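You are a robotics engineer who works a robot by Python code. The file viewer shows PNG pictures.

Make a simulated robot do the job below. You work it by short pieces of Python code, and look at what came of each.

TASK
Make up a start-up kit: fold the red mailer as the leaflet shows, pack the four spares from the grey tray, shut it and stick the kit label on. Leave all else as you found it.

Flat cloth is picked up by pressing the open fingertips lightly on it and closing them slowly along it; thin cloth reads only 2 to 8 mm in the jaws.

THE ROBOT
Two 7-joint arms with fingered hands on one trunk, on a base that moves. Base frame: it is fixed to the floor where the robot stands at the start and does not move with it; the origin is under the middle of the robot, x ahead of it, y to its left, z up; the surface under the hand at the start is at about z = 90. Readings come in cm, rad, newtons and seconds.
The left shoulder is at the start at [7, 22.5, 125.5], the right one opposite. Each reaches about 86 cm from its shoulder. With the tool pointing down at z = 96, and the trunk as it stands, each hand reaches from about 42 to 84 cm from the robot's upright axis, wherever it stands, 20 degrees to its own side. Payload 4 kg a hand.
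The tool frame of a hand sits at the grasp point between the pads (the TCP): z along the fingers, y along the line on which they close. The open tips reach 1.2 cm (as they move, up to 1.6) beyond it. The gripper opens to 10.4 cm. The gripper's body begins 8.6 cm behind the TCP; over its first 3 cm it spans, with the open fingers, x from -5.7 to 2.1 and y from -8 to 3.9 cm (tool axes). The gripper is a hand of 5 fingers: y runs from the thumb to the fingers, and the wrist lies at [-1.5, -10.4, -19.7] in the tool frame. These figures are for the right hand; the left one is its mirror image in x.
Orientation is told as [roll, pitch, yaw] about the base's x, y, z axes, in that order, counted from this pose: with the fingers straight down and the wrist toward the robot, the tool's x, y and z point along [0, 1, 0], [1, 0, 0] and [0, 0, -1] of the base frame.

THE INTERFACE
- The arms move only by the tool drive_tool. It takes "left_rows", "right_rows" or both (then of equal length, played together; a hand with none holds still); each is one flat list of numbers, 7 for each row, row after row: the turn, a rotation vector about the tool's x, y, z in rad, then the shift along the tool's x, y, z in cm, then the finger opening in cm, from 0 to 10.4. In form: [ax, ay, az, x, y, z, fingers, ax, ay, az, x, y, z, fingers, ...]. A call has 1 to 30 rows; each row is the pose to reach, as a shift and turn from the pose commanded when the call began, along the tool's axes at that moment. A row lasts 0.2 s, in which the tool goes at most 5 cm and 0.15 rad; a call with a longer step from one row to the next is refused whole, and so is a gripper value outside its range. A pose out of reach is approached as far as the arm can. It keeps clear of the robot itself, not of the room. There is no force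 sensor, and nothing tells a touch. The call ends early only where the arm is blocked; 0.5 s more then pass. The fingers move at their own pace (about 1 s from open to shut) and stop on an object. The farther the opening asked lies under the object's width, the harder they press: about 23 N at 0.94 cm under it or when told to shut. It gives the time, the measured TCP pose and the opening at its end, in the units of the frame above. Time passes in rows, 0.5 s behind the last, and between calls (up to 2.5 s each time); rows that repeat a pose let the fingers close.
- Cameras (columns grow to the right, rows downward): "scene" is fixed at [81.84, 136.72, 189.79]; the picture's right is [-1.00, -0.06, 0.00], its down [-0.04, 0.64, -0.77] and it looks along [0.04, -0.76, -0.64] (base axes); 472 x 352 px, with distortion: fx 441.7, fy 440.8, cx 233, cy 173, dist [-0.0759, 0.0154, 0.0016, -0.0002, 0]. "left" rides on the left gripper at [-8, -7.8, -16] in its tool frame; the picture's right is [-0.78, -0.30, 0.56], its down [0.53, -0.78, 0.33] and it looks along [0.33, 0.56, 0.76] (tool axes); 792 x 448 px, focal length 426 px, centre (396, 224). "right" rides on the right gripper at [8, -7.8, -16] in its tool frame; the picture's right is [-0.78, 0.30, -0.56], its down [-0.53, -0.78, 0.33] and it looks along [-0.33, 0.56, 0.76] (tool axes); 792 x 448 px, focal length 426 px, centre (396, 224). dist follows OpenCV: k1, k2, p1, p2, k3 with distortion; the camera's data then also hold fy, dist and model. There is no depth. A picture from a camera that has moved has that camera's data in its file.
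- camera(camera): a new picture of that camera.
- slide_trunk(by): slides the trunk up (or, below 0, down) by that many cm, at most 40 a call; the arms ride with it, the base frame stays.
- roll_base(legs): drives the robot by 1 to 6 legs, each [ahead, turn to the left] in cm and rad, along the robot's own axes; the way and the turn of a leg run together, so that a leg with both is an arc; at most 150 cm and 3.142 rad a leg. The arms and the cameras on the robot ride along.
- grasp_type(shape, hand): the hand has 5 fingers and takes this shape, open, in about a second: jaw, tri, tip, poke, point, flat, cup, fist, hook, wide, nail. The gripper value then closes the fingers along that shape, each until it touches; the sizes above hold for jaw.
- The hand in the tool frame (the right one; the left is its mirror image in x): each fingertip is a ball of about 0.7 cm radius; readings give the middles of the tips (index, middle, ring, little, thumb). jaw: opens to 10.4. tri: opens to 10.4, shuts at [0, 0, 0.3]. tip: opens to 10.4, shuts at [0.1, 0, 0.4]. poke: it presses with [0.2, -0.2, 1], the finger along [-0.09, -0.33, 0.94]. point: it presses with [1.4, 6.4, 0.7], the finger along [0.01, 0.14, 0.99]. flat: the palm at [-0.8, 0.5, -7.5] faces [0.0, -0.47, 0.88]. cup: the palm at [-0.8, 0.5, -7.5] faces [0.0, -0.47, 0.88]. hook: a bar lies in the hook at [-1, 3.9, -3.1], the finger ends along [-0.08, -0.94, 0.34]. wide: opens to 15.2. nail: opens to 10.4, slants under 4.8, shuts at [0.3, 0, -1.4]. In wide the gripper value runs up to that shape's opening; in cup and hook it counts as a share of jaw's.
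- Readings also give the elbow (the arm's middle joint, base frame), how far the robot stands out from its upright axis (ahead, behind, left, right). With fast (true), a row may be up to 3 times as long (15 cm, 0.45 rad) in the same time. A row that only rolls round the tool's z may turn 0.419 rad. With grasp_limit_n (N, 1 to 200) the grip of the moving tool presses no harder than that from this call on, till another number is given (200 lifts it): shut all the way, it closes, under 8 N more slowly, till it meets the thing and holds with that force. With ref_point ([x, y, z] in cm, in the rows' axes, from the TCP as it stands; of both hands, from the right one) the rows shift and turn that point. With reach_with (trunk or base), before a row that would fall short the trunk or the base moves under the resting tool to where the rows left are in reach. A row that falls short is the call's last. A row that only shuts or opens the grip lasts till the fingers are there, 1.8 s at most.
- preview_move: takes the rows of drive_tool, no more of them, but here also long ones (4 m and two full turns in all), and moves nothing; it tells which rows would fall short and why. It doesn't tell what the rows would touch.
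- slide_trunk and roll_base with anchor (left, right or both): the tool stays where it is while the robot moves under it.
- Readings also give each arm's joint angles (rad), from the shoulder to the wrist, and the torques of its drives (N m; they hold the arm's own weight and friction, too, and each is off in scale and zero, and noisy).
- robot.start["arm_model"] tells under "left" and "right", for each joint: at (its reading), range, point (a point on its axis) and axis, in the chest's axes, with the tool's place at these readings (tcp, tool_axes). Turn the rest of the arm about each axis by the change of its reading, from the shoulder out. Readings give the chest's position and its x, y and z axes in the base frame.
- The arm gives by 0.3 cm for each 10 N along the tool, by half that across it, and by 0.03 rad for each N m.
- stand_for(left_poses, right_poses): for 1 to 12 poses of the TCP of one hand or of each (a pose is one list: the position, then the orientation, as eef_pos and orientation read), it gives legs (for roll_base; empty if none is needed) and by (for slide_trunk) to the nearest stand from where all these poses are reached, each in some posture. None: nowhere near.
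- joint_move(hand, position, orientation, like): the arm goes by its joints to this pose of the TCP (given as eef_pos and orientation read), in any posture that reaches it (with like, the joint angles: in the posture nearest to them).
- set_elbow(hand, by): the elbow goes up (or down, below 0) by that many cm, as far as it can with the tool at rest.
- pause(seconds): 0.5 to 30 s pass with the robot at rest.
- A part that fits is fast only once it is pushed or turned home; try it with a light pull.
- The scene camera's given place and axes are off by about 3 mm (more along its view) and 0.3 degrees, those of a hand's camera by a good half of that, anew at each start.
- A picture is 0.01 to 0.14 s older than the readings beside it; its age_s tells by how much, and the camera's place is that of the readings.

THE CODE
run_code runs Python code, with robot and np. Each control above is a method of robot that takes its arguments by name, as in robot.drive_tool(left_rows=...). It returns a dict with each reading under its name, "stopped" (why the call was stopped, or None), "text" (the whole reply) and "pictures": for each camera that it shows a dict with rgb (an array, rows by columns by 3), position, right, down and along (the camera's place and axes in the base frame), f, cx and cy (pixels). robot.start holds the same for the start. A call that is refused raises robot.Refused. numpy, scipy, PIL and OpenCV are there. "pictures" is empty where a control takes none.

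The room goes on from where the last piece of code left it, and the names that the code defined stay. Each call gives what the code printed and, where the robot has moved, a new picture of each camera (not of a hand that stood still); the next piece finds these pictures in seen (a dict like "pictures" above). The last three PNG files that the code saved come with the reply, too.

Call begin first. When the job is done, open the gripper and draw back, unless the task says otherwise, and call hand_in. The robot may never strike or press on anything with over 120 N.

Request:
begin()

```text
The code runs in /workdir/runs/start0.
time: 0.0
left_eef_pos: [50.99, 37.32, 119.38]
left_orientation: [0.0, -0.002, 0.0]
left_width: 10.33
left_shape: jaw
left_fingertips: [[-0.62, 5.8, 0.29], [1.13, 5.88, 0.39], [2.8, 6.0, -0.01], [4.31, 5.77, -1.92], [0.06, -6.0, 0.23]]
left_joint angles: [1.173, 1.236, -0.635, 1.932, 1.274, -1.597, 0.543]
left_joint torques: [11.72, 4.1, 6.53, -0.34, -0.23, 0.66, -0.11]
left_elbow: [18.51, 53.23, 122.52]
right_eef_pos: [53.77, -2.53, 112.15]
right_orientation: [0.0, 0.0, 0.0]
right_width: 10.35
right_shape: jaw
right_fingertips: [[0.63, 5.87, 0.34], [-1.11, 5.92, 0.46], [-2.81, 5.87, 0.05], [-4.23, 5.73, -1.9], [-0.03, -5.86, 0.2]]
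right_joint angles: [1.321, 0.332, -1.079, 1.873, -2.365, 1.864, -1.943]
right_joint torques: [18.44, -0.27, 6.47, 1.69, -0.58, -0.42, 0.0]
right_elbow: [37.88, -31.74, 118.58]
trunk travel left (down, up): [-75.0, 19.0]
robot x, y, heading: [-0.17, 0.1, 0.0]
stands out: [61.3, 27.0, 60.9, 38.6]
chest position: [0.02, 0.01, 125.5]
chest axes: [[1.0, 0.0, -0.0002], [0.0, 1.0, -0.0002], [0.0002, 0.0002, 1.0]]
at 0 s; pictures: scene, right, left
```

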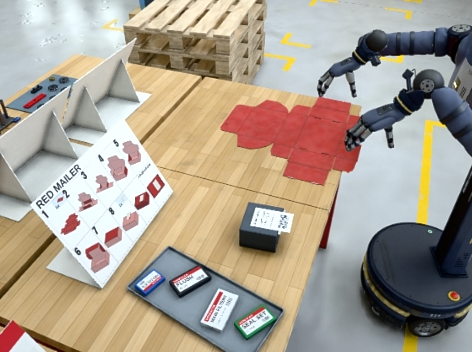

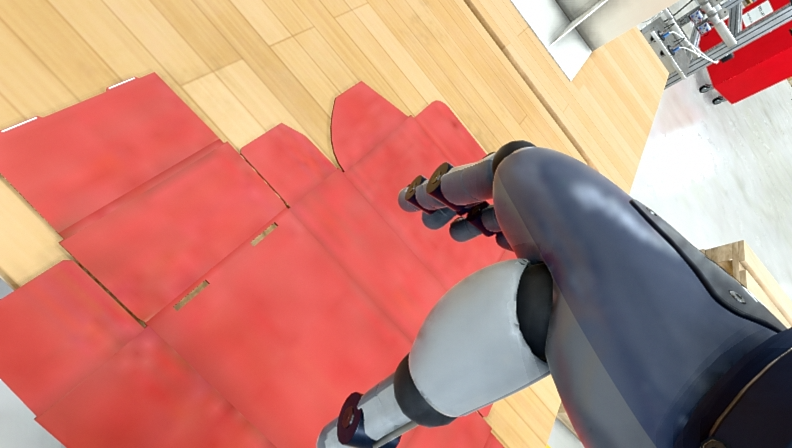

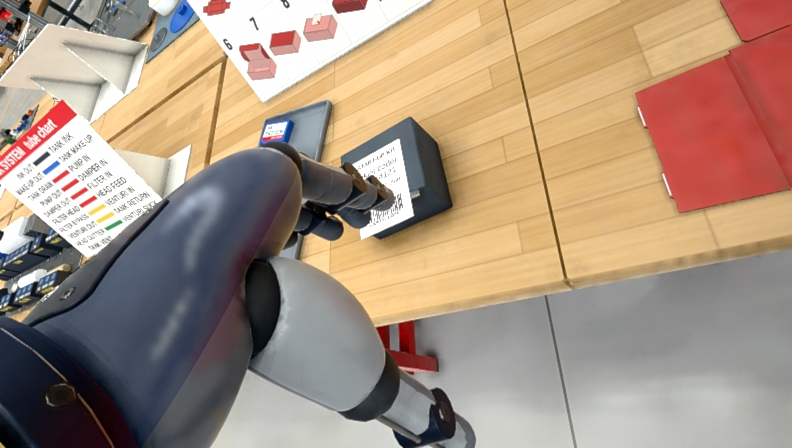

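```python
import numpy as np, cv2, json
from PIL import Image
print(robot.start.keys())
for k,v in robot.start['pictures'].items():
    print(k,{a:(b if a!='rgb' else b.shape) for a,b in v.items()})
print(robot.start['arm_model'])
im=robot.start['pictures']['scene']['rgb']
Image.fromarray(im).resize((472*3,352*3),Image.LANCZOS).save('s.png')
Image.fromarray(im[110:300,20:190]).resize((170*6,190*6),Image.LANCZOS).save('s2.png')
```

```text
dict_keys(['stopped', 'text', 'time', 'left_eef_pos', 'left_orientation', 'left_width', 'left_shape', 'left_fingertips', 'left_joint angles', 'left_joint torques', 'left_elbow', 'right_eef_pos', 'right_orientation', 'right_width', 'right_shape', 'right_fingertips', 'right_joint angles', 'right_joint torques', 'right_elbow', 'trunk travel left (down, up)', 'robot x, y, heading', 'stands out', 'chest position', 'chest axes', 'pictures', 'arm_model'])
scene {'position': array([ 81.84, 136.72, 189.79]), 'right': array([-0.9984, -0.0561,  0.    ]), 'down': array([-0.0361,  0.6431, -0.765 ]), 'along': array([ 0.0429, -0.7638, -0.6441]), 'f': 441.7, 'cx': 233.0, 'cy': 173.0, 'fy': 440.8, 'dist': array([-0.0759,  0.0154,  0.0016, -0.0002,  0.    ]), 'model': 'radial', 'age_s': 0.079, 'rgb': (352, 472, 3)}
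right {'position': array([ 46.  ,   5.57, 128.24]), 'right': array([ 0.2955, -0.7762,  0.5569]), 'down': array([-0.7769, -0.5345, -0.3328]), 'along': array([ 0.5559, -0.3343, -0.761 ]), 'f': 426.4, 'cx': 396.0, 'cy': 224.0, 'age_s': 0.031, 'rgb': (448, 792, 3)}
left {'position': array([ 43.2 ,  29.45, 135.29]), 'right': array([-0.2965, -0.7766, -0.5559]), 'down': array([-0.7769,  0.5347, -0.3324]), 'along': array([ 0.5553,  0.3333, -0.7618]), 'f': 426.4, 'cx': 396.0, 'cy': 224.0, 'age_s': 0.045, 'rgb': (448, 792, 3)}
{'left': {'at': [1.17321, 1.23639, -0.63495, 1.9326, 1.27322, -1.59733, 0.54332], 'range': [[-1.15192, 2.96706], [-0.40143, 2.56563], [-2.56563, 2.56563], [0.03491, 2.51327], [-2.86234, 2.86234], [-2.00713, 2.00713], [-3.00197, 3.00197]], 'point': [[6.98, 15.48, 0.01], [6.98, 22.48, 0.01], [9.97, 31.83, -1.24], [18.62, 53.26, -3.12], [26.39, 49.77, 2.33], [40.46, 38.88, 13.64], [43.78, 38.88, 9.24]], 'axis': [[0.0, -1.0, -0.0002], [0.387, -0.0001, 0.9221], [-0.3026, -0.9446, 0.1269], [0.4716, -0.2641, -0.8413], [-0.6675, 0.5165, -0.5363], [-0.4126, -0.8562, -0.311], [-0.6019, 0.0, 0.7985]], 'slides': [False, False, False, False, False, False, False], 'tcp': [50.91, 37.38, -6.09], 'tool_axes': [[-0.0002, 1.0, -0.0002], [1.0, 0.0002, 0.0002], [0.0002, -0.0002, -1.0]]}, 'right': {'at': [1.32087, 0.33126, -1.07826, 1.87309, -2.3651, 1.86331, -1.94185], 'range': [[-1.15192, 2.96706], [-0.40143, 2.56563], [-2.56563, 2.56563], [0.03491, 2.51327], [-2.86234, 2.86234], [-2.00713, 2.00713], [-3.00197, 3.00197]], 'point': [[6.98, -15.52, 0.01], [6.98, -22.52, 0.0], [16.05, -25.74, -2.31], [38.0, -31.58, -6.93], [41.02, -22.86, -2.79], [43.21, -4.05, 6.48], [46.52, -4.05, 2.08]], 'axis': [[0.0, -1.0, -0.0002], [-0.2471, 0.0001, -0.969], [0.9163, -0.3252, -0.2337], [0.0687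, -0.4473, 0.8917], [0.1038, 0.8922, 0.4395], [-0.7444, 0.3628, -0.5606], [0.6017, 0.0002, -0.7987]], 'slides': [False, False, False, False, False, False, False], 'tcp': [53.65, -2.54, -13.25], 'tool_axes': [[0.0, 1.0, 0.0003], [1.0, 0.0, -0.0002], [-0.0002, 0.0003, -1.0]]}}
at 0 s; pictures: s.png, s2.png
```

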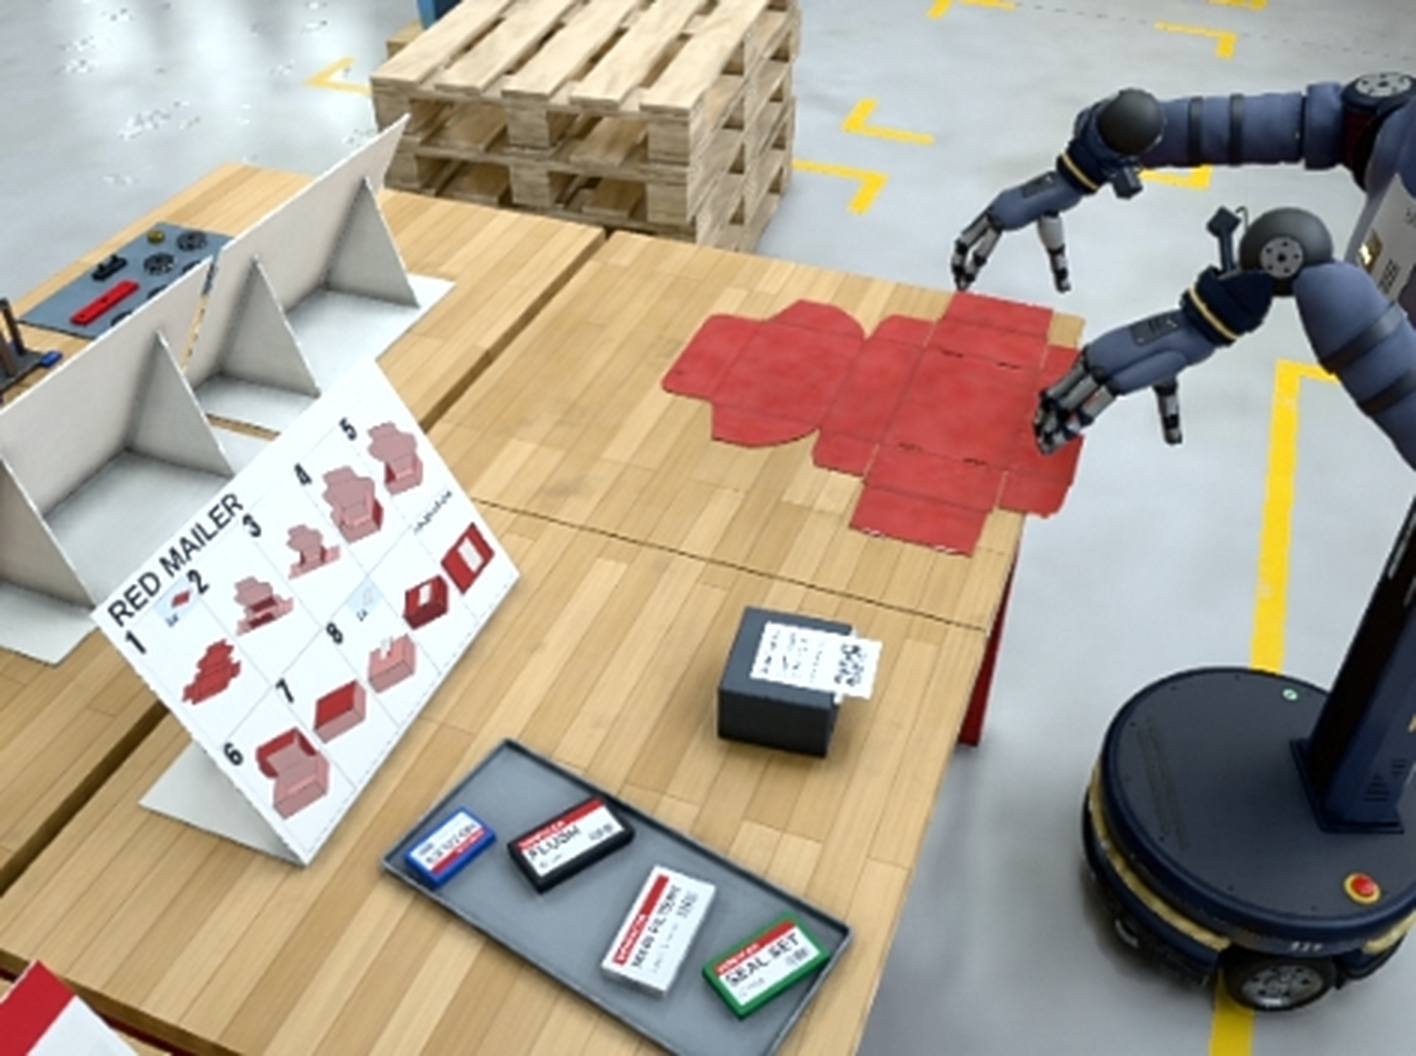

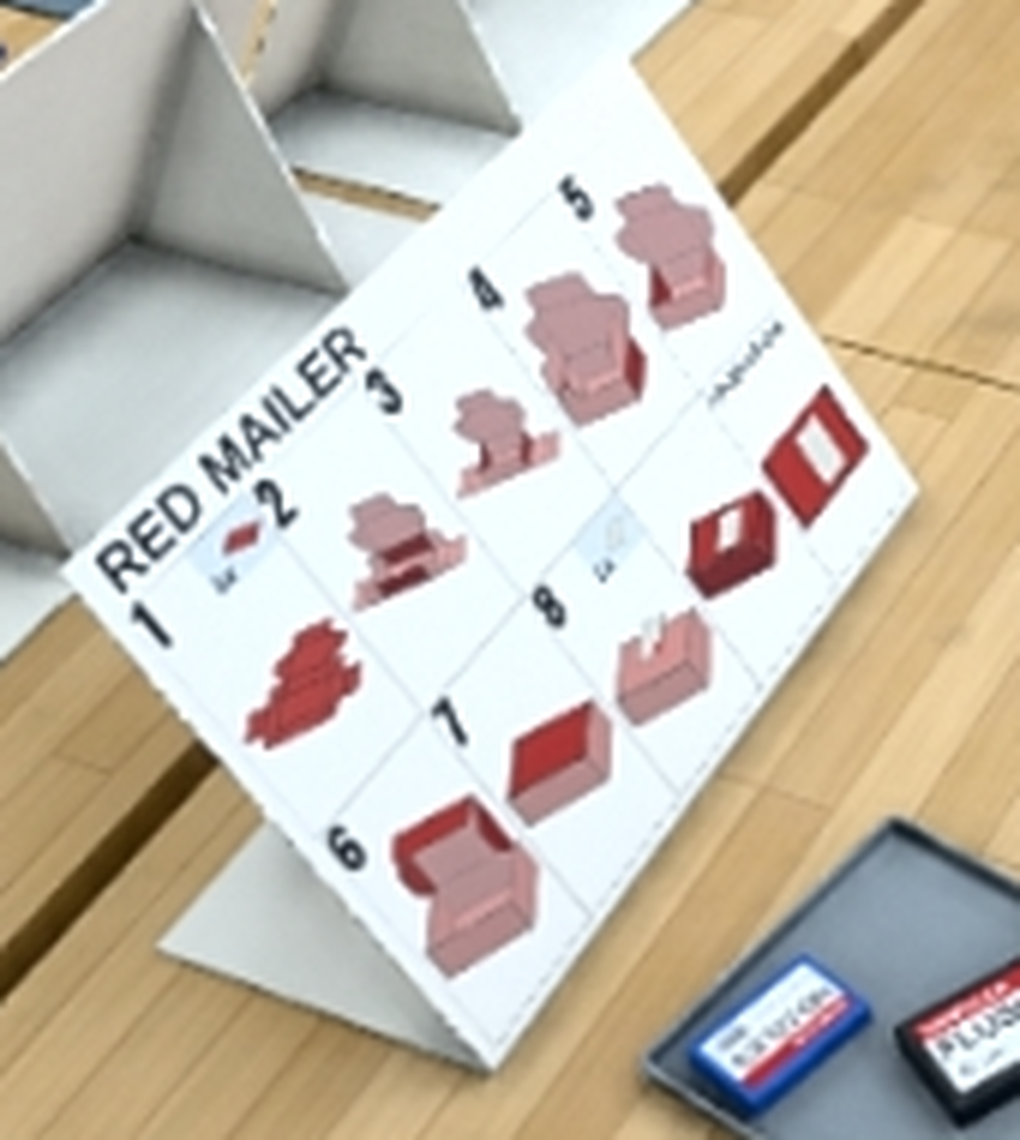

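```python
lib = r'''
import numpy as np, cv2
from PIL import Image, ImageDraw
from scipy.spatial.transform import Rotation as Rot, Slerp
R0=np.array([[0,1,0],[1,0,0],[0,0,-1.]]).T
def o2R(o): return Rot.from_euler('xyz',o).as_matrix()@R0
def R2o(R): return Rot.from_matrix(R@R0.T).as_euler('xyz')
def unit(v):
    v=np.array(v,float); return v/np.linalg.norm(v)
def rotv(ax,deg): return Rot.from_rotvec(unit(ax)*np.radians(deg)).as_matrix()
def proj(pic,P):
    P=np.atleast_2d(np.array(P,float)); d=P-pic['position']
    x=d@pic['right']; y=d@pic['down']; z=d@pic['along']
    x=x/z; y=y/z
    if 'dist' in pic:
        k1,k2,p1,p2,k3=pic['dist']; r2=x*x+y*y; k=1+k1*r2+k2*r2**2+k3*r2**3
        x,y=x*k+2*p1*x*y+p2*(r2+2*x*x), y*k+p1*(r2+2*y*y)+2*p2*x*y
    u=pic['f']*x+pic['cx']; v=pic.get('fy',pic['f'])*y+pic['cy']
    u=np.where(z>0,u,-1e4)
    return np.stack([u,v],-1)
def ray(pic,uv):
    u,v=uv
    if 'dist' in pic:
        K=np.array([[pic['f'],0,pic['cx']],[0,pic['fy'],pic['cy']],[0,0,1]])
        x,y=cv2.undistortPoints(np.array([[[u,v]]],float),K,np.array(pic['dist']))[0,0]
    else: x=(u-pic['cx'])/pic['f']; y=(v-pic['cy'])/pic['f']
    return unit(x*pic['right']+y*pic['down']+pic['along'])
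def onz(pic,uv,z):
    r=ray(pic,uv); t=(z-pic['position'][2])/r[2]; return pic['position']+t*r
def onplane(pic,uv,p0,n):
    r=ray(pic,uv); n=np.array(n,float); t=((np.array(p0)-pic['position'])@n)/(r@n); return pic['position']+t*r
def tri(obs):
    A=np.zeros((3,3)); b=np.zeros(3)
    for pic,uv in obs:
        r=ray(pic,uv); M=np.eye(3)-np.outer(r,r); A+=M; b+=M@pic['position']
    P=np.linalg.solve(A,b)
    return P,[round(float(np.linalg.norm(np.cross(P-pic['position'],ray(pic,uv)))),2) for pic,uv in obs]
def rectp(pic,o,ur,vd,w,h,s):
    U,V=np.meshgrid(np.arange(int(w*s))/s,np.arange(int(h*s))/s)
    P=np.array(o,float)+U[...,None]*np.array(ur,float)+V[...,None]*np.array(vd,float)
    uv=proj(pic,P.reshape(-1,3)).reshape(U.shape+(2,)).astype(np.float32)
    return cv2.remap(np.ascontiguousarray(pic['rgb']),uv[...,0],uv[...,1],cv2.INTER_CUBIC)
def top(pic,x0,x1,y0,y1,z,s=15,grid=5,name=None):
    # up = +x, left = +y
    im=rectp(pic,[x1,y1,z],[0,-1,0],[-1,0,0],y1-y0,x1-x0,s)
    I=Image.fromarray(im); d=ImageDraw.Draw(I,'RGBA')
    if grid:
        for x in np.arange(np.ceil(x0/grid)*grid,x1+.01,grid):
            v=(x1-x)*s; d.line([(0,v),(I.width,v)],fill=(0,255,255,70)); d.text((2,v),'%g'%x,fill=(0,0,255,255))
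        for y in np.arange(np.ceil(y0/grid)*grid,y1+.01,grid):
            u=(y1-y)*s; d.line([(u,0),(u,I.height)],fill=(0,255,255,70)); d.text((u+2,2),'%g'%y,fill=(0,0,255,255))
    if name: I.save(name)
    return I
def crop(pic,u0,v0,u1,v1,s,name=None):
    im=pic['rgb'] if isinstance(pic,dict) else pic
    I=Image.fromarray(im[v0:v1,u0:u1]).resize((int((u1-u0)*s),int((v1-v0)*s)),Image.BICUBIC)
    if name: I.save(name)
    return I
'''
open('lib.py','w').write(lib); exec(lib)
P0=robot.start['pictures']
top(P0['scene'],30,130,-50,110,90,s=8,grid=10,name='a.png')
top(P0['right'],35,100,-40,35,90,s=13,name='b.png')
sc=P0['scene']
for uv in [(305/3,865/3),(520/3,578/3)]: print(onz(sc,uv,90))
```

```text
[121.15819115  68.67897586  90.        ]
[107.78353736  29.68393893  90.        ]
at 0 s; pictures: a.png, b.png
```

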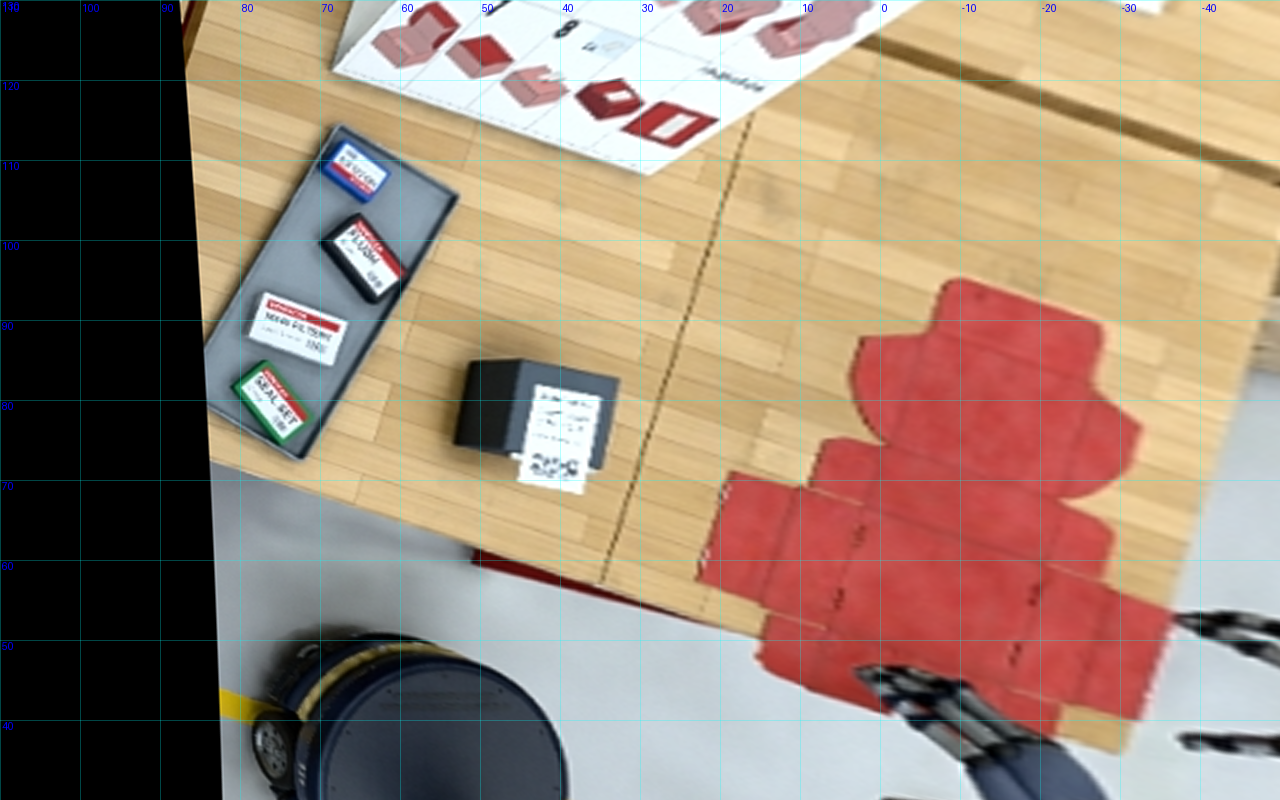

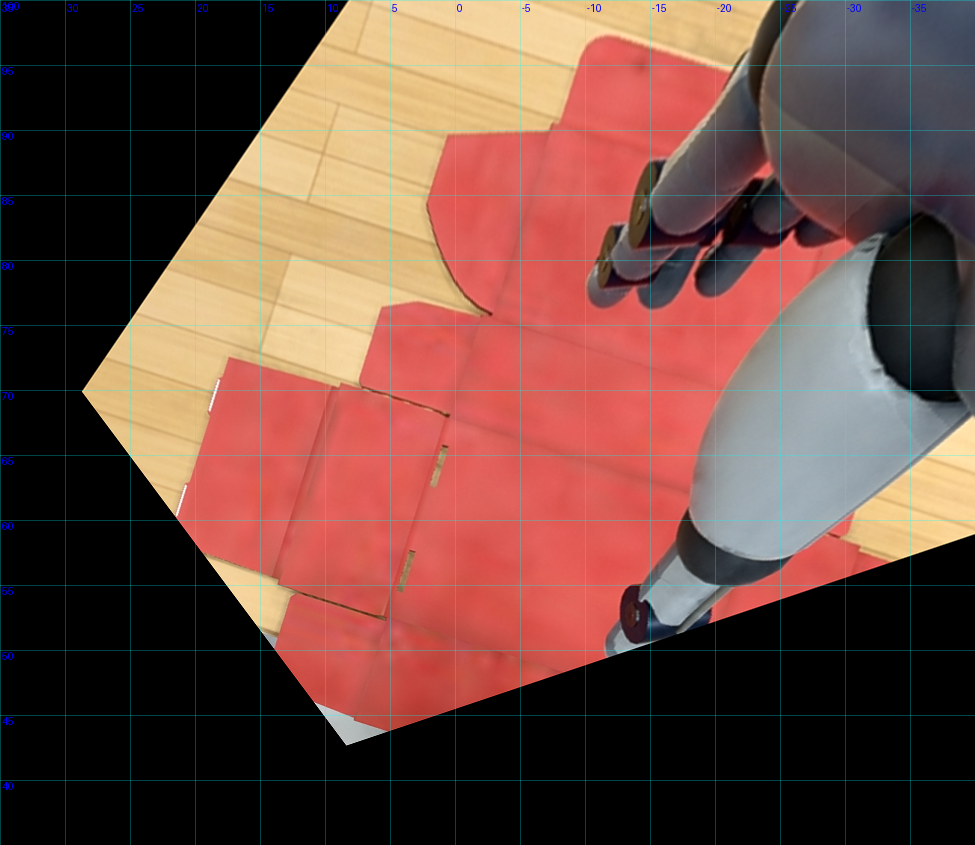

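```python
lib2 = r'''
class S: pass
st=S(); st.cmd={}; st.grip={}; st.last=None
def meas(h,r=None):
    r=r or st.last
    return np.array(r[h+'_eef_pos'],float), o2R(r[h+'_orientation'])
def sync(r,hands=('left','right')):
    st.last=r
    for h in hands: st.cmd[h]=meas(h,r)
def ang(Ra,Rb): return np.linalg.norm(Rot.from_matrix(Ra.T@Rb).as_rotvec())
def interp(p0,Ra,p1,Rb,n):
    rv=Rot.from_matrix(Ra.T@Rb).as_rotvec()
    return [(p0+(p1-p0)*k/n, Ra@Rot.from_rotvec(rv*k/n).as_matrix()) for k in range(1,n+1)]
def mkrows(h,poses):
    p0,Ra=st.cmd[h]; out=[]
    for p,R,g in poses:
        out+=list(Rot.from_matrix(Ra.T@R).as_rotvec())+list(Ra.T@(p-p0))+[g]
    return [float(x) for x in out]
def status(h):
    r=st.last; p,R=meas(h); pc,Rc=st.cmd[h]
    return '%s pos %s err %s rot %.3f w %.2f'%(h,np.round(p,2),np.round(p-pc,2),ang(R,Rc),r[h+'_width'])
def play(L=None,Rr=None,quiet=False,**kw):
    # lists of (p,R,g), one for each row
    n=max(len(L or []),len(Rr or []))
    seq={}
    for h,s in (('left',L),('right',Rr)):
        if s: seq[h]=list(s)+[s[-1]]*(n-len(s))
    for i in range(0,n,30):
        a={h+'_rows':mkrows(h,s[i:i+30]) for h,s in seq.items()}
        r=robot.drive_tool(**a,**kw); st.last=r
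        for h,s in seq.items():
            e=s[i:i+30][-1]; st.cmd[h]=(np.array(e[0]),np.array(e[1])); st.grip[h]=e[2]
        if r['stopped']:
            print('STOPPED',r['stopped']); print(r['text'][:700])
            for h in seq: print(status(h))
            sync(r,list(seq)); return False
    if not quiet:
        for h in seq: print(status(h))
    return True
def plan(h,wps,v=3.0,w=0.12,start=None):
    # wps: (p,R,g[,n]) with None for keep
    p0,Ra=(st.cmd[h] if start is None else start[:2]); g0=st.grip[h] if start is None else start[2]; out=[]
    for wp in wps:
        p1=p0 if wp[0] is None else np.array(wp[0],float); Rb=Ra if len(wp)<2 or wp[1] is None else wp[1]
        g1=g0 if len(wp)<3 or wp[2] is None else wp[2]
        n=int(max(1,np.ceil(np.linalg.norm(p1-p0)/v),np.ceil(ang(Ra,Rb)/w)))
        if len(wp)>3: n=max(n,wp[3])
        for k,(p,R) in enumerate(interp(p0,Ra,p1,Rb,n)): out.append((p,R,g0+(g1-g0)*(k+1)/n))
        p0,Ra,g0=p1,Rb,g1
    return out
def go(h,*wps,v=3.0,w=0.12,**kw):
    s=plan(h,wps,v,w)
    return play(L=s,**kw) if h=='left' else play(Rr=s,**kw)
def stretch(s,n):
    return s+[s[-1]]*(n-len(s))
def go2(wl,wr,v=3.0,w=0.12,**kw):
    return play(plan('left',wl,v,w),plan('right',wr,v,w),**kw)
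def prev(h,*wps):
    s=[(np.array(wp[0],float),wp[1],st.grip[h]) for wp in wps]
    r=robot.preview_move(**{h+'_rows':mkrows(h,s)})
    return r['text']
CAM={'left':(np.array([-8,-7.8,-16.]),np.array([[-0.78,-0.30,0.56],[0.53,-0.78,0.33],[0.33,0.56,0.76]]).T),
     'right':(np.array([8,-7.8,-16.]),np.array([[-0.78,0.30,-0.56],[-0.53,-0.78,0.33],[-0.33,0.56,0.76]]).T)}
def campose(h,cpos,target,roll=0,up=(0,0,1)):
    a=unit(np.array(target,float)-cpos); r=unit(np.cross(a,up)); d=np.cross(a,r)
    C=rotv(a,roll)@np.stack([r,d,a],1)
    c,M=CAM[h]; M=Rot.from_matrix(M).as_matrix()
    R=C@M.T
    return np.array(cpos,float)-R@c, R
def snap(c):
    r=robot.camera(camera=c); return r['pictures'][c]
'''
open('lib2.py','w').write(lib2); exec(lib2)
sync(robot.start); st.grip={'left':10.4,'right':10.4}
for roll in (0,20,36,-20):
    p,R=campose('left',np.array([72,55,128.]),[120,47,103],roll)
    print(roll,np.round(p,1),np.round(R2o(R),2)); print(prev('left',(p,R)))
```

```text
0 [ 87.2  52.1 116.1] [-0.77 -0.45  0.17]
left hand would fall short: row 1 (row 1: the arm is stretched; short by 11.6 cm and 0.244 rad; no clear posture reaches the last pose from here; it does with the base 30.0 cm ahead and 0.0 to the left; with reach_with the robot looks for a place from which the rows are in reach)
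left fingertips at the last pose, as now bent (base frame): [[92.3, 52.4, 118.7], [92.7, 53.7, 117.6], [92.9, 55.2, 116.9], [92.1, 57.5, 117.0], [82.0, 51.2, 113.3]]
20 [ 87.4  53.3 116.2] [-0.43 -0.51 -0.15]
left hand would fall short: row 1 (row 1: the arm is stretched; short by 13.0 cm and 0.227 rad; no clear posture reaches the last pose from here; it does with the base 30.0 cm ahead and 0.0 to the left; with reach_with the robot looks for a place from which the rows are in reach)
left fingertips at the last pose, as now bent (base frame): [[92.3, 52.0, 118.9], [93.0, 53.4, 118.2], [93.5, 55.0, 118.0], [93.0, 57.3, 118.8], [82.3, 54.1, 113.1]]
36 [ 87.7  54.2 116.5] [-0.15 -0.48 -0.41]
left hand would fall short: row 1 (row 1: the arm is stretched; short by 13.9 cm and 0.227 rad; no clear posture reaches the last pose from here; it does with the base 30.0 cm ahead and 0.0 to the left; with reach_with the robot looks for a place from which the rows are in reach)
left fingertips at the last pose, as now bent (base frame): [[92.2, 51.6, 118.9], [93.1, 53.0, 118.6], [93.8, 54.6, 118.8], [93.6, 56.6, 120.1], [82.9, 56.3, 113.5]]
-20 [ 87.1  50.9 116.4] [-1.07 -0.31  0.44]
left hand would fall short: row 1 (row 1: the arm is stretched; short by 10.0 cm and 0.297 rad; no clear posture reaches the last pose from here; it does with the base 20.0 cm ahead and 0.0 to the left; with reach_with the robot looks for a place from which the rows are in reach)
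left fingertips at the last pose, as now bent (base frame): [[92.2, 52.8, 118.4], [92.4, 53.7, 117.0], [92.3, 55.0, 115.8], [91.2, 57.1, 115.3], [82.1, 48.4, 114.4]]
at 0 s; pictures: scene
```

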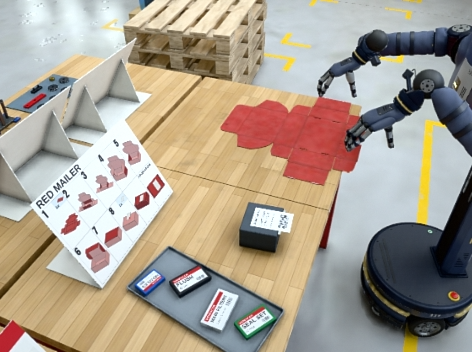

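```python
r=robot.roll_base(legs=[[0,1.087],[55.9,0],[0,-1.392]]); sync(r); print(r['text'])
for roll in (0,20,36,-20):
    p,R=campose('left',np.array([85,58,123.]),[120,47,103],roll)
    print(roll,np.round(p,1),np.round(R2o(R),2)); print(prev('left',(p,R)))
```

```text
time: 9.5
left_eef_pos: [86.79, 69.07, 119.34]
left_orientation: [-0.002, 0.0, -0.321]
left_width: 10.33
left_shape: jaw
left_fingertips: [[-0.62, 5.8, 0.29], [1.13, 5.88, 0.39], [2.8, 6.0, -0.01], [4.31, 5.77, -1.92], [0.06, -6.0, 0.23]]
left_joint angles: [1.171, 1.236, -0.634, 1.934, 1.274, -1.597, 0.543]
left_joint torques: [11.54, 4.49, 6.41, -0.3, -0.24, 0.69, -0.11]
left_elbow: [61.07, 94.39, 122.36]
right_eef_pos: [76.82, 30.33, 112.21]
right_orientation: [0.0, 0.001, -0.321]
right_width: 10.35
right_shape: jaw
right_fingertips: [[0.63, 5.87, 0.34], [-1.11, 5.92, 0.46], [-2.81, 5.87, 0.05], [-4.23, 5.73, -1.9], [-0.03, -5.86, 0.2]]
right_joint angles: [1.323, 0.333, -1.08, 1.873, -2.363, 1.861, -1.941]
right_joint torques: [18.9, -0.77, 6.4, 1.6, -0.62, -0.3, 0.01]
right_elbow: [52.57, 7.82, 118.73]
trunk travel left (down, up): [-75.0, 19.0]
robot x, y, heading: [26.62, 49.7, -0.322]
stands out: [61.3, 27.0, 60.9, 38.6]
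chest position: [26.57, 49.7, 125.46]
chest axes: [[0.949, -0.3153, 0.0], [0.3153, 0.949, -0.0005], [0.0002, 0.0005, 1.0]]
0 [ 99.3  53.1 110.7] [-0.76 -0.43  0.03]
every row is in reach
left fingertips at the last pose, as now bent (base frame): [[104.5, 52.7, 113.3], [105.1, 53.8, 112.2], [105.5, 55.3, 111.5], [105.0, 57.7, 111.7], [94.0, 52.9, 108.1]]
20 [ 99.8  54.3 110.8] [-0.43 -0.48 -0.29]
every row is in reach
left fingertips at the last pose, as now bent (base frame): [[104.4, 52.2, 113.5], [105.3, 53.5, 112.8], [106.0, 55.1, 112.6], [105.9, 57.4, 113.4], [94.7, 55.7, 107.9]]
36 [100.2  55.1 111.1] [-0.15 -0.45 -0.55]
every row is in reach
left fingertips at the last pose, as now bent (base frame): [[104.3, 51.8, 113.5], [105.4, 53.1, 113.2], [106.3, 54.6, 113.4], [106.4, 56.6, 114.7], [95.7, 57.8, 108.4]]
-20 [ 99.1  51.9 111. ] [-1.06 -0.29  0.3 ]
every row is in reach
left fingertips at the last pose, as now bent (base frame): [[104.4, 53.0, 113.1], [104.7, 53.9, 111.6], [104.8, 55.2, 110.4], [103.9, 57.4, 110.0], [93.7, 50.1, 109.2]]
at 10 s; pictures: scene, right, left
```

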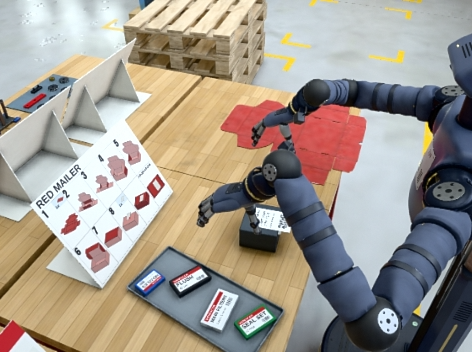

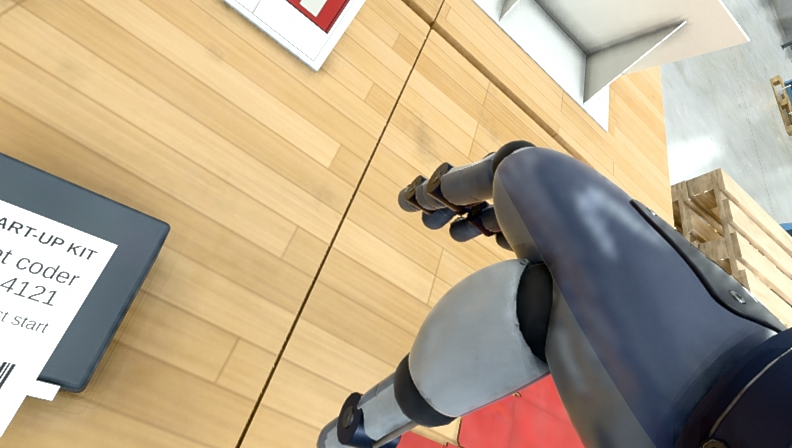

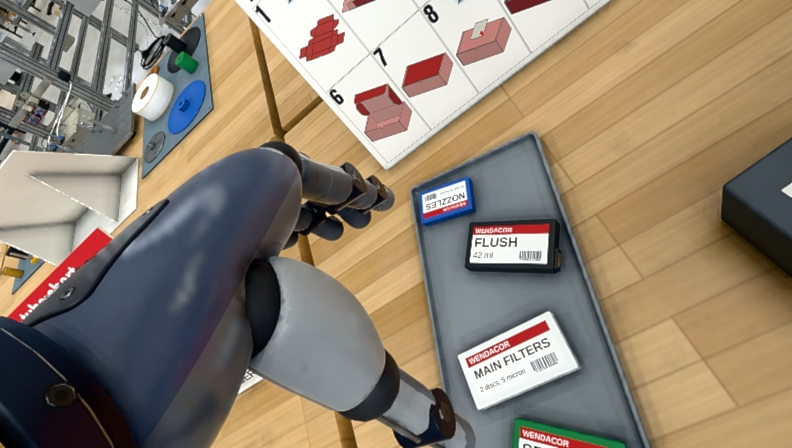

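```python
PIC={}
PIC['trayA']=seen['left']; PIC['labA']=seen['right']; PIC['scA']=seen['scene']
p,R=campose('left',np.array([88,62,124.]),[123,62,101],15)
print(np.round(p,1),np.round(R2o(R),2)); print(prev('left',(p,R)))
go('left',(p,R))
```

```text
[102.1  62.6 110.5] [-0.5  -0.4   0.09]
every row is in reach
left fingertips at the last pose, as now bent (base frame): [[107.4, 62.4, 112.8], [107.7, 63.9, 112.0], [107.8, 65.6, 111.6], [107.0, 67.8, 112.4], [96.7, 62.0, 108.1]]
left pos [102.01  62.73 110.58] err [-0.09  0.17  0.06] rot 0.004 w 10.36
at 12 s; pictures: scene, left
```

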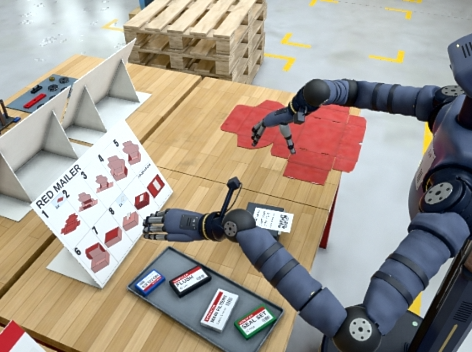

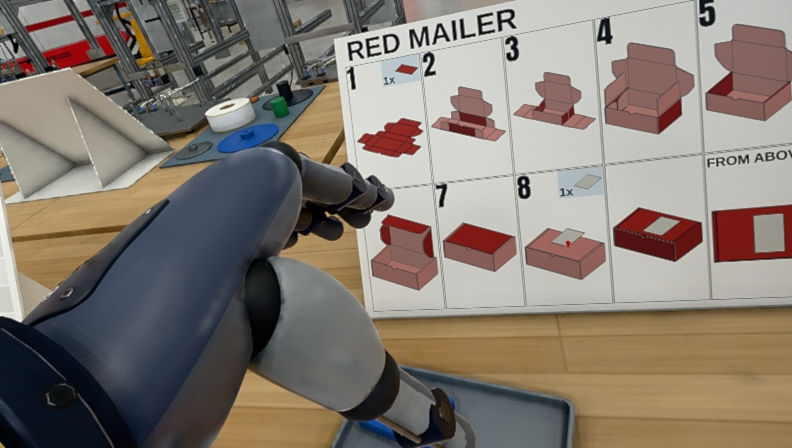

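```python
PIC['lf0']=seen['left']
crop(seen['left'],330,0,792,330,3,'a.png')
p,R=campose('left',np.array([92,50,120.]),[120,46,100],10)
print(np.round(p,1),np.round(R2o(R),2)); print(prev('left',(p,R)))
go('left',(p,R))
PIC['lf1']=snap('left')
crop(PIC['lf1'],330,0,792,330,3,'b.png')
```

```text
[105.5  48.3 106. ] [-0.58 -0.35  0.03]
every row is in reach
left fingertips at the last pose, as now bent (base frame): [[110.9, 47.9, 108.1], [111.3, 49.2, 107.2], [111.5, 50.9, 106.7], [110.9, 53.2, 107.3], [100.0, 48.1, 103.8]]
left pos [105.61  48.44 105.96] err [ 0.1   0.11 -0.06] rot 0.002 w 10.36
at 13 s; pictures: scene, left, a.png, b.png
```

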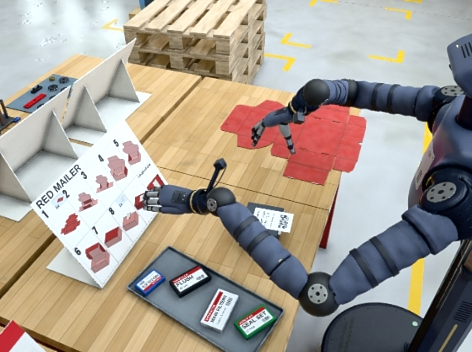

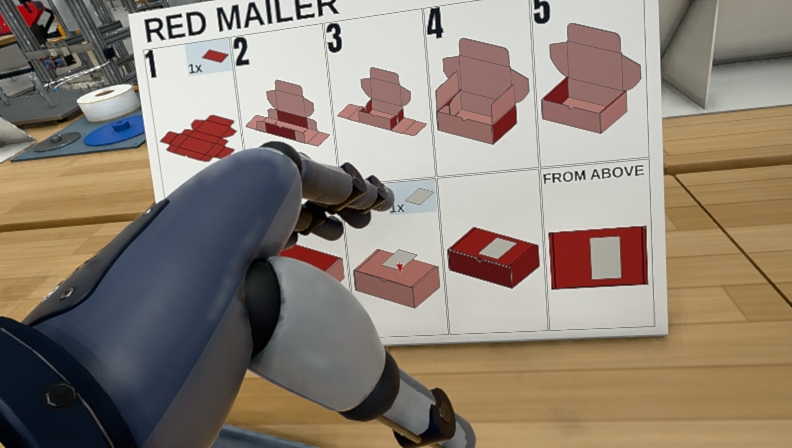

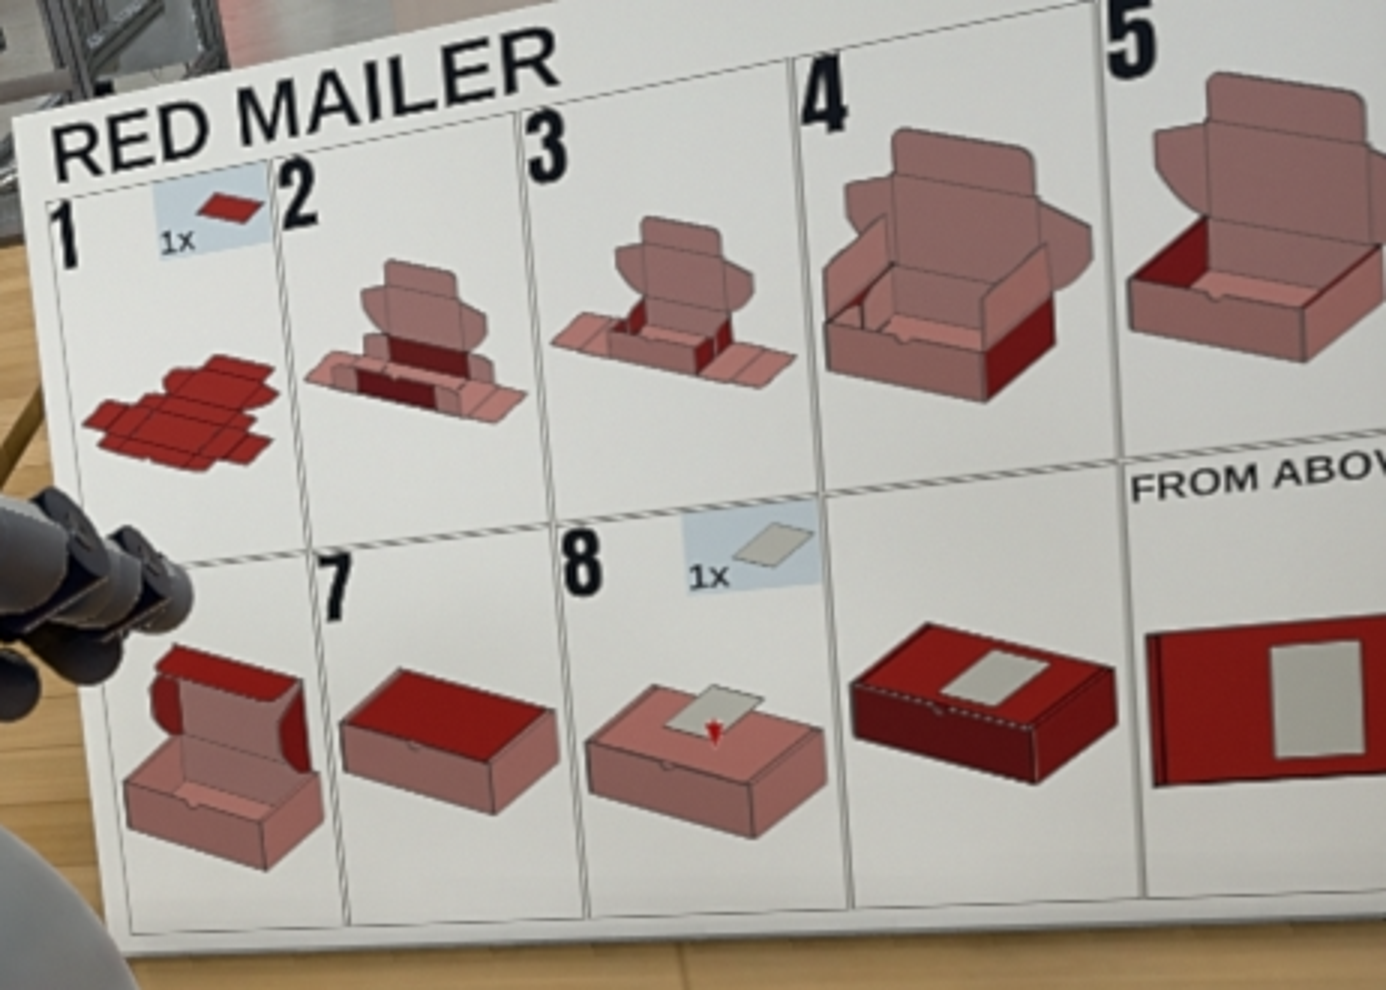

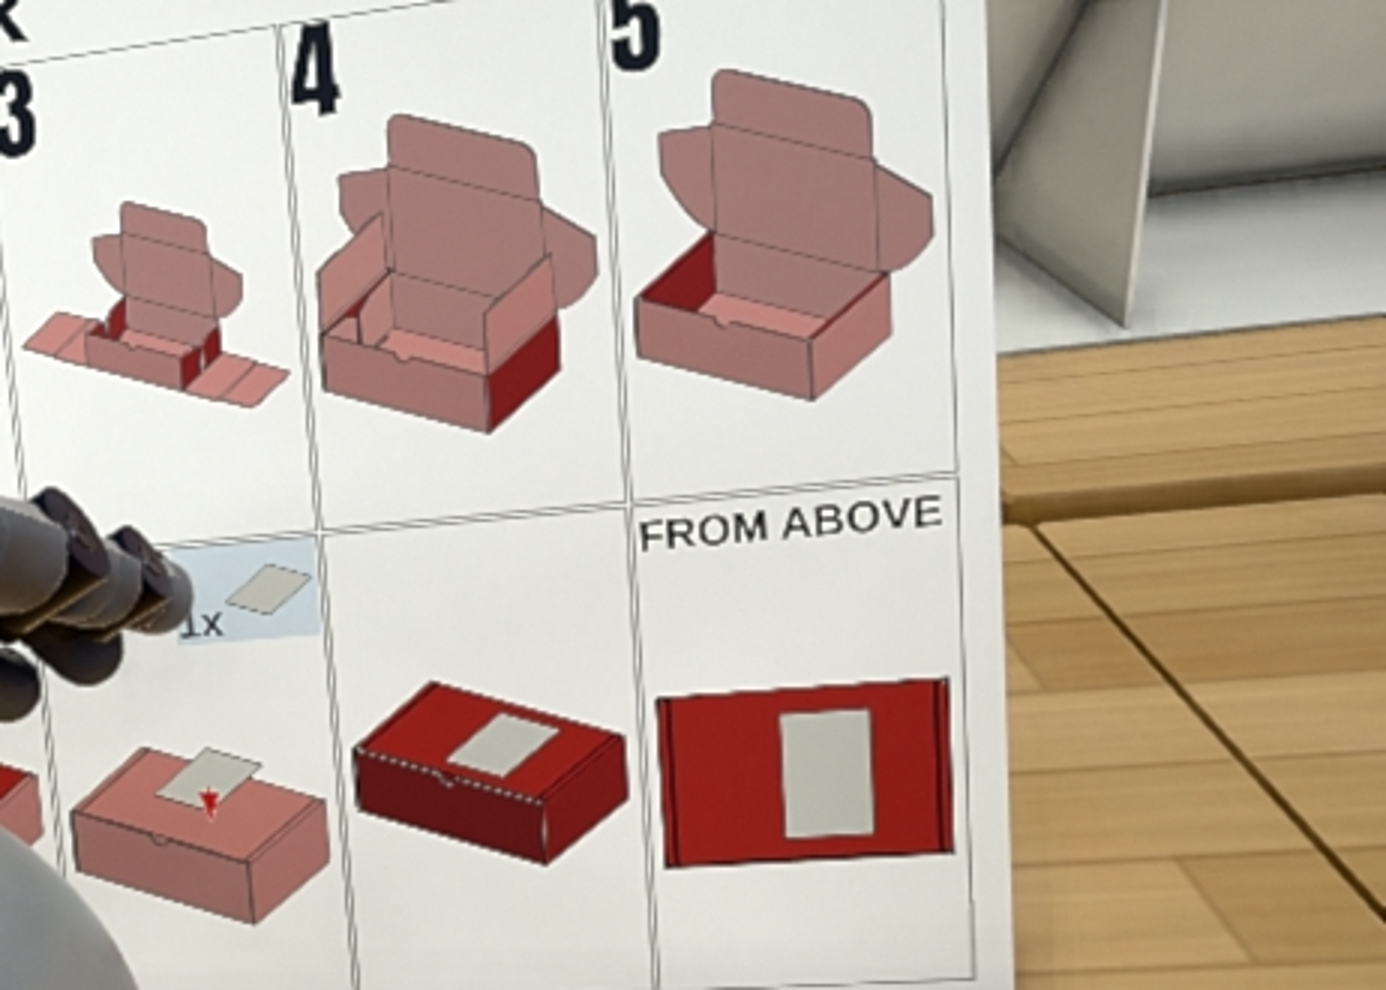

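```python
src=np.float32([[657,699],[949,677],[955,853],[667,868]]); dst=np.float32([[0,0],[1,0],[1,1],[0,1]])
H=cv2.getPerspectiveTransform(src,dst)
print(cv2.perspectiveTransform(np.float32([[[780,713],[870,708],[875,834],[787,839]]]),H))
go('left',([92,55,116],o2R([0,0,-0.32])))
PIC['trayB']=snap('left')
go('left',([80,66,116],o2R([0,0,-0.32])))
PIC['trayC']=snap('left')
Image.fromarray(PIC['trayB']['rgb']).save('a.png')
```

```text
[[[0.42694935 0.13312234]
  [0.73369503 0.14161114]
  [0.7331504  0.8654621 ]
  [0.42995626 0.86631286]]]
left pos [ 91.89  55.01 116.15] err [-0.11  0.01  0.15] rot 0.003 w 10.36
left pos [ 79.93  66.1  116.02] err [-0.07  0.1   0.02] rot 0.005 w 10.36
at 18 s; pictures: scene, left, a.png
```

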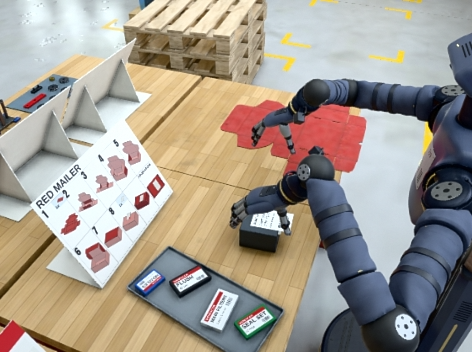

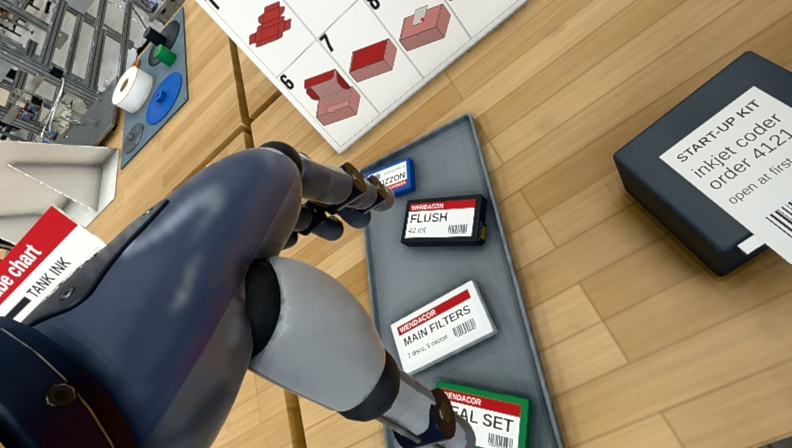

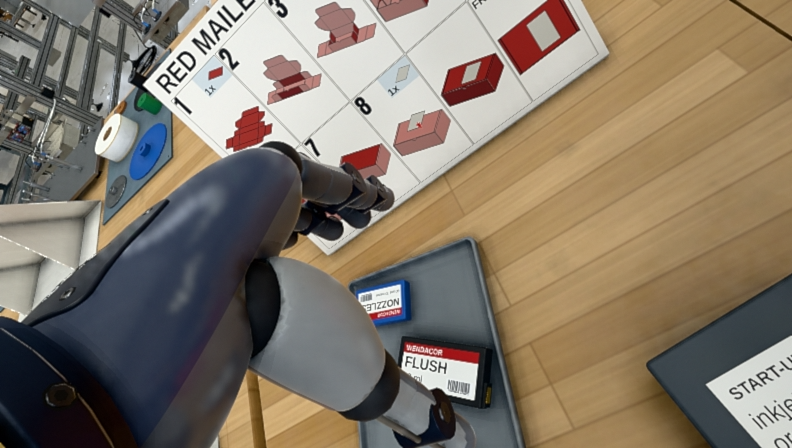

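```python
go('left',([80,66,120],o2R([0,0,-0.32])))
def drive_to(x,y,hd,back=False):
    x0,y0,h0=st.last['robot x, y, heading']
    d=np.hypot(x-x0,y-y0); a=np.arctan2(y-y0,x-x0)
    if back: a+=np.pi; d=-d
    wrap=lambda t:(t+np.pi)%(2*np.pi)-np.pi
    legs=[[0,float(wrap(a-h0))],[float(d),0],[0,float(wrap(hd-a))]]
    print(np.round(legs,2).tolist())
    r=robot.roll_base(legs=legs); sync(r); print(r['stopped'],r['robot x, y, heading']); return r
th=np.radians(-17.3); eu=np.array([np.cos(th),np.sin(th),0]); ev=np.array([-np.sin(th),np.cos(th),0]); ez=np.array([0,0,1.])
t=2*eu+9.3*ev
r=drive_to(t[0],t[1],th,back=True); print(r['text'])
```

```text
left pos [ 79.91  66.04 120.02] err [-0.09  0.04  0.02] rot 0.003 w 10.36
[[0.0, 1.4], [-46.87, 0.0], [0.0, -1.39]]
None [4.87, 8.1, -0.306]
time: 29.2
left_eef_pos: [58.11, 25.83, 119.9]
left_orientation: [0.002, 0.001, -0.302]
left_width: 10.36
left_shape: jaw
left_fingertips: [[-0.62, 5.8, 0.29], [1.13, 5.88, 0.39], [2.8, 6.0, -0.01], [4.31, 5.77, -1.92], [0.06, -6.0, 0.23]]
left_joint angles: [1.197, 1.264, -0.616, 2.175, 1.332, -1.686, 0.759]
left_joint torques: [10.14, 3.84, 6.16, -1.18, -0.38, 0.62, -0.11]
left_elbow: [38.09, 54.17, 122.8]
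right_eef_pos: [55.39, -9.78, 112.06]
right_orientation: [0.0, 0.0, -0.304]
right_width: 10.35
right_shape: jaw
right_fingertips: [[0.63, 5.87, 0.34], [-1.11, 5.92, 0.46], [-2.81, 5.87, 0.05], [-4.23, 5.73, -1.9], [-0.03, -5.86, 0.2]]
right_joint angles: [1.321, 0.333, -1.086, 1.873, -2.365, 1.859, -1.937]
right_joint torques: [19.07, -0.95, 6.35, 1.3, -0.55, -0.3, -0.02]
right_elbow: [31.77, -32.99, 118.81]
trunk travel left (down, up): [-75.1, 18.9]
robot x, y, heading: [4.87, 8.1, -0.306]
stands out: [61.3, 27.0, 61.4, 38.6]
chest position: [4.93, 8.5, 125.52]
chest axes: [[0.9544, -0.2985, 0.0], [0.2985, 0.9544, -0.0006], [0.0002, 0.0006, 1.0]]
at 29 s; pictures: scene, right, left
```

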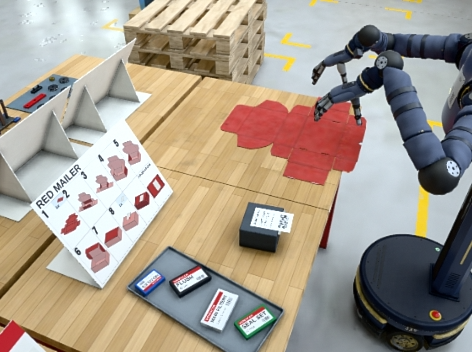

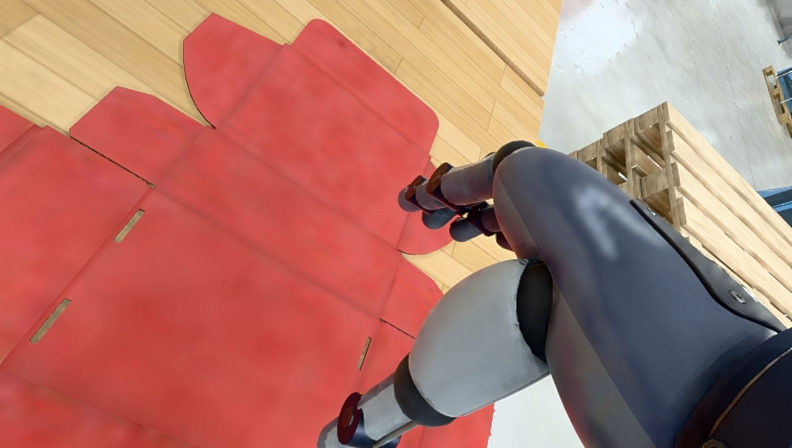

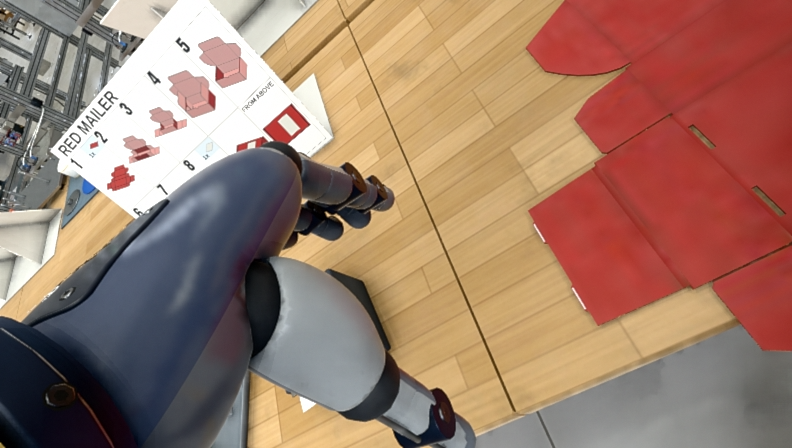

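```python
PIC['m_r0']=seen['right']; PIC['m_l0']=seen['left']; PIC['m_s0']=seen['scene']
a,b=PIC['m_r0'],PIC['m_l0']
for ua,ub in [((213,13),(526,47)),((215,128),(629,65)),((156,187),(672,114)),((68,135),(606,154)),((142,209),(690,126)),((30,343),(785,215))]:
    P,e=tri([(a,ua),(b,ub)]); print(np.round(P,2),e,np.round([P@eu,P@ev],2))
def T(u,v,z): return u*eu+v*ev+z*ez
Rd=o2R([0,0,th])
go2([(T(42,22,116),Rd)],[(T(44,-14,116),Rd)])
PIC['m_r1']=snap('right'); PIC['m_l1']=snap('left')
```

```text
[88.38  0.51 91.14] [0.09, 0.09] [84.23 26.77]
[75.45 -2.79 90.39] [0.04, 0.04] [72.87 19.78]
[67.61  0.29 90.65] [0.05, 0.05] [64.46 20.39]
[69.71  7.13 90.87] [0.09, 0.09] [64.44 27.54]
[65.29  0.73 90.87] [0.06, 0.06] [62.12 20.11]
[54.12  4.2  91.24] [0.08, 0.08] [50.43 20.1 ]
left pos [ 46.51   8.42 116.09] err [-0.13 -0.09  0.09] rot 0.002 w 10.36
right pos [ 37.97 -26.59 116.05] err [ 0.12 -0.14  0.05] rot 0.000 w 10.35
at 32 s; pictures: scene, right, left
```

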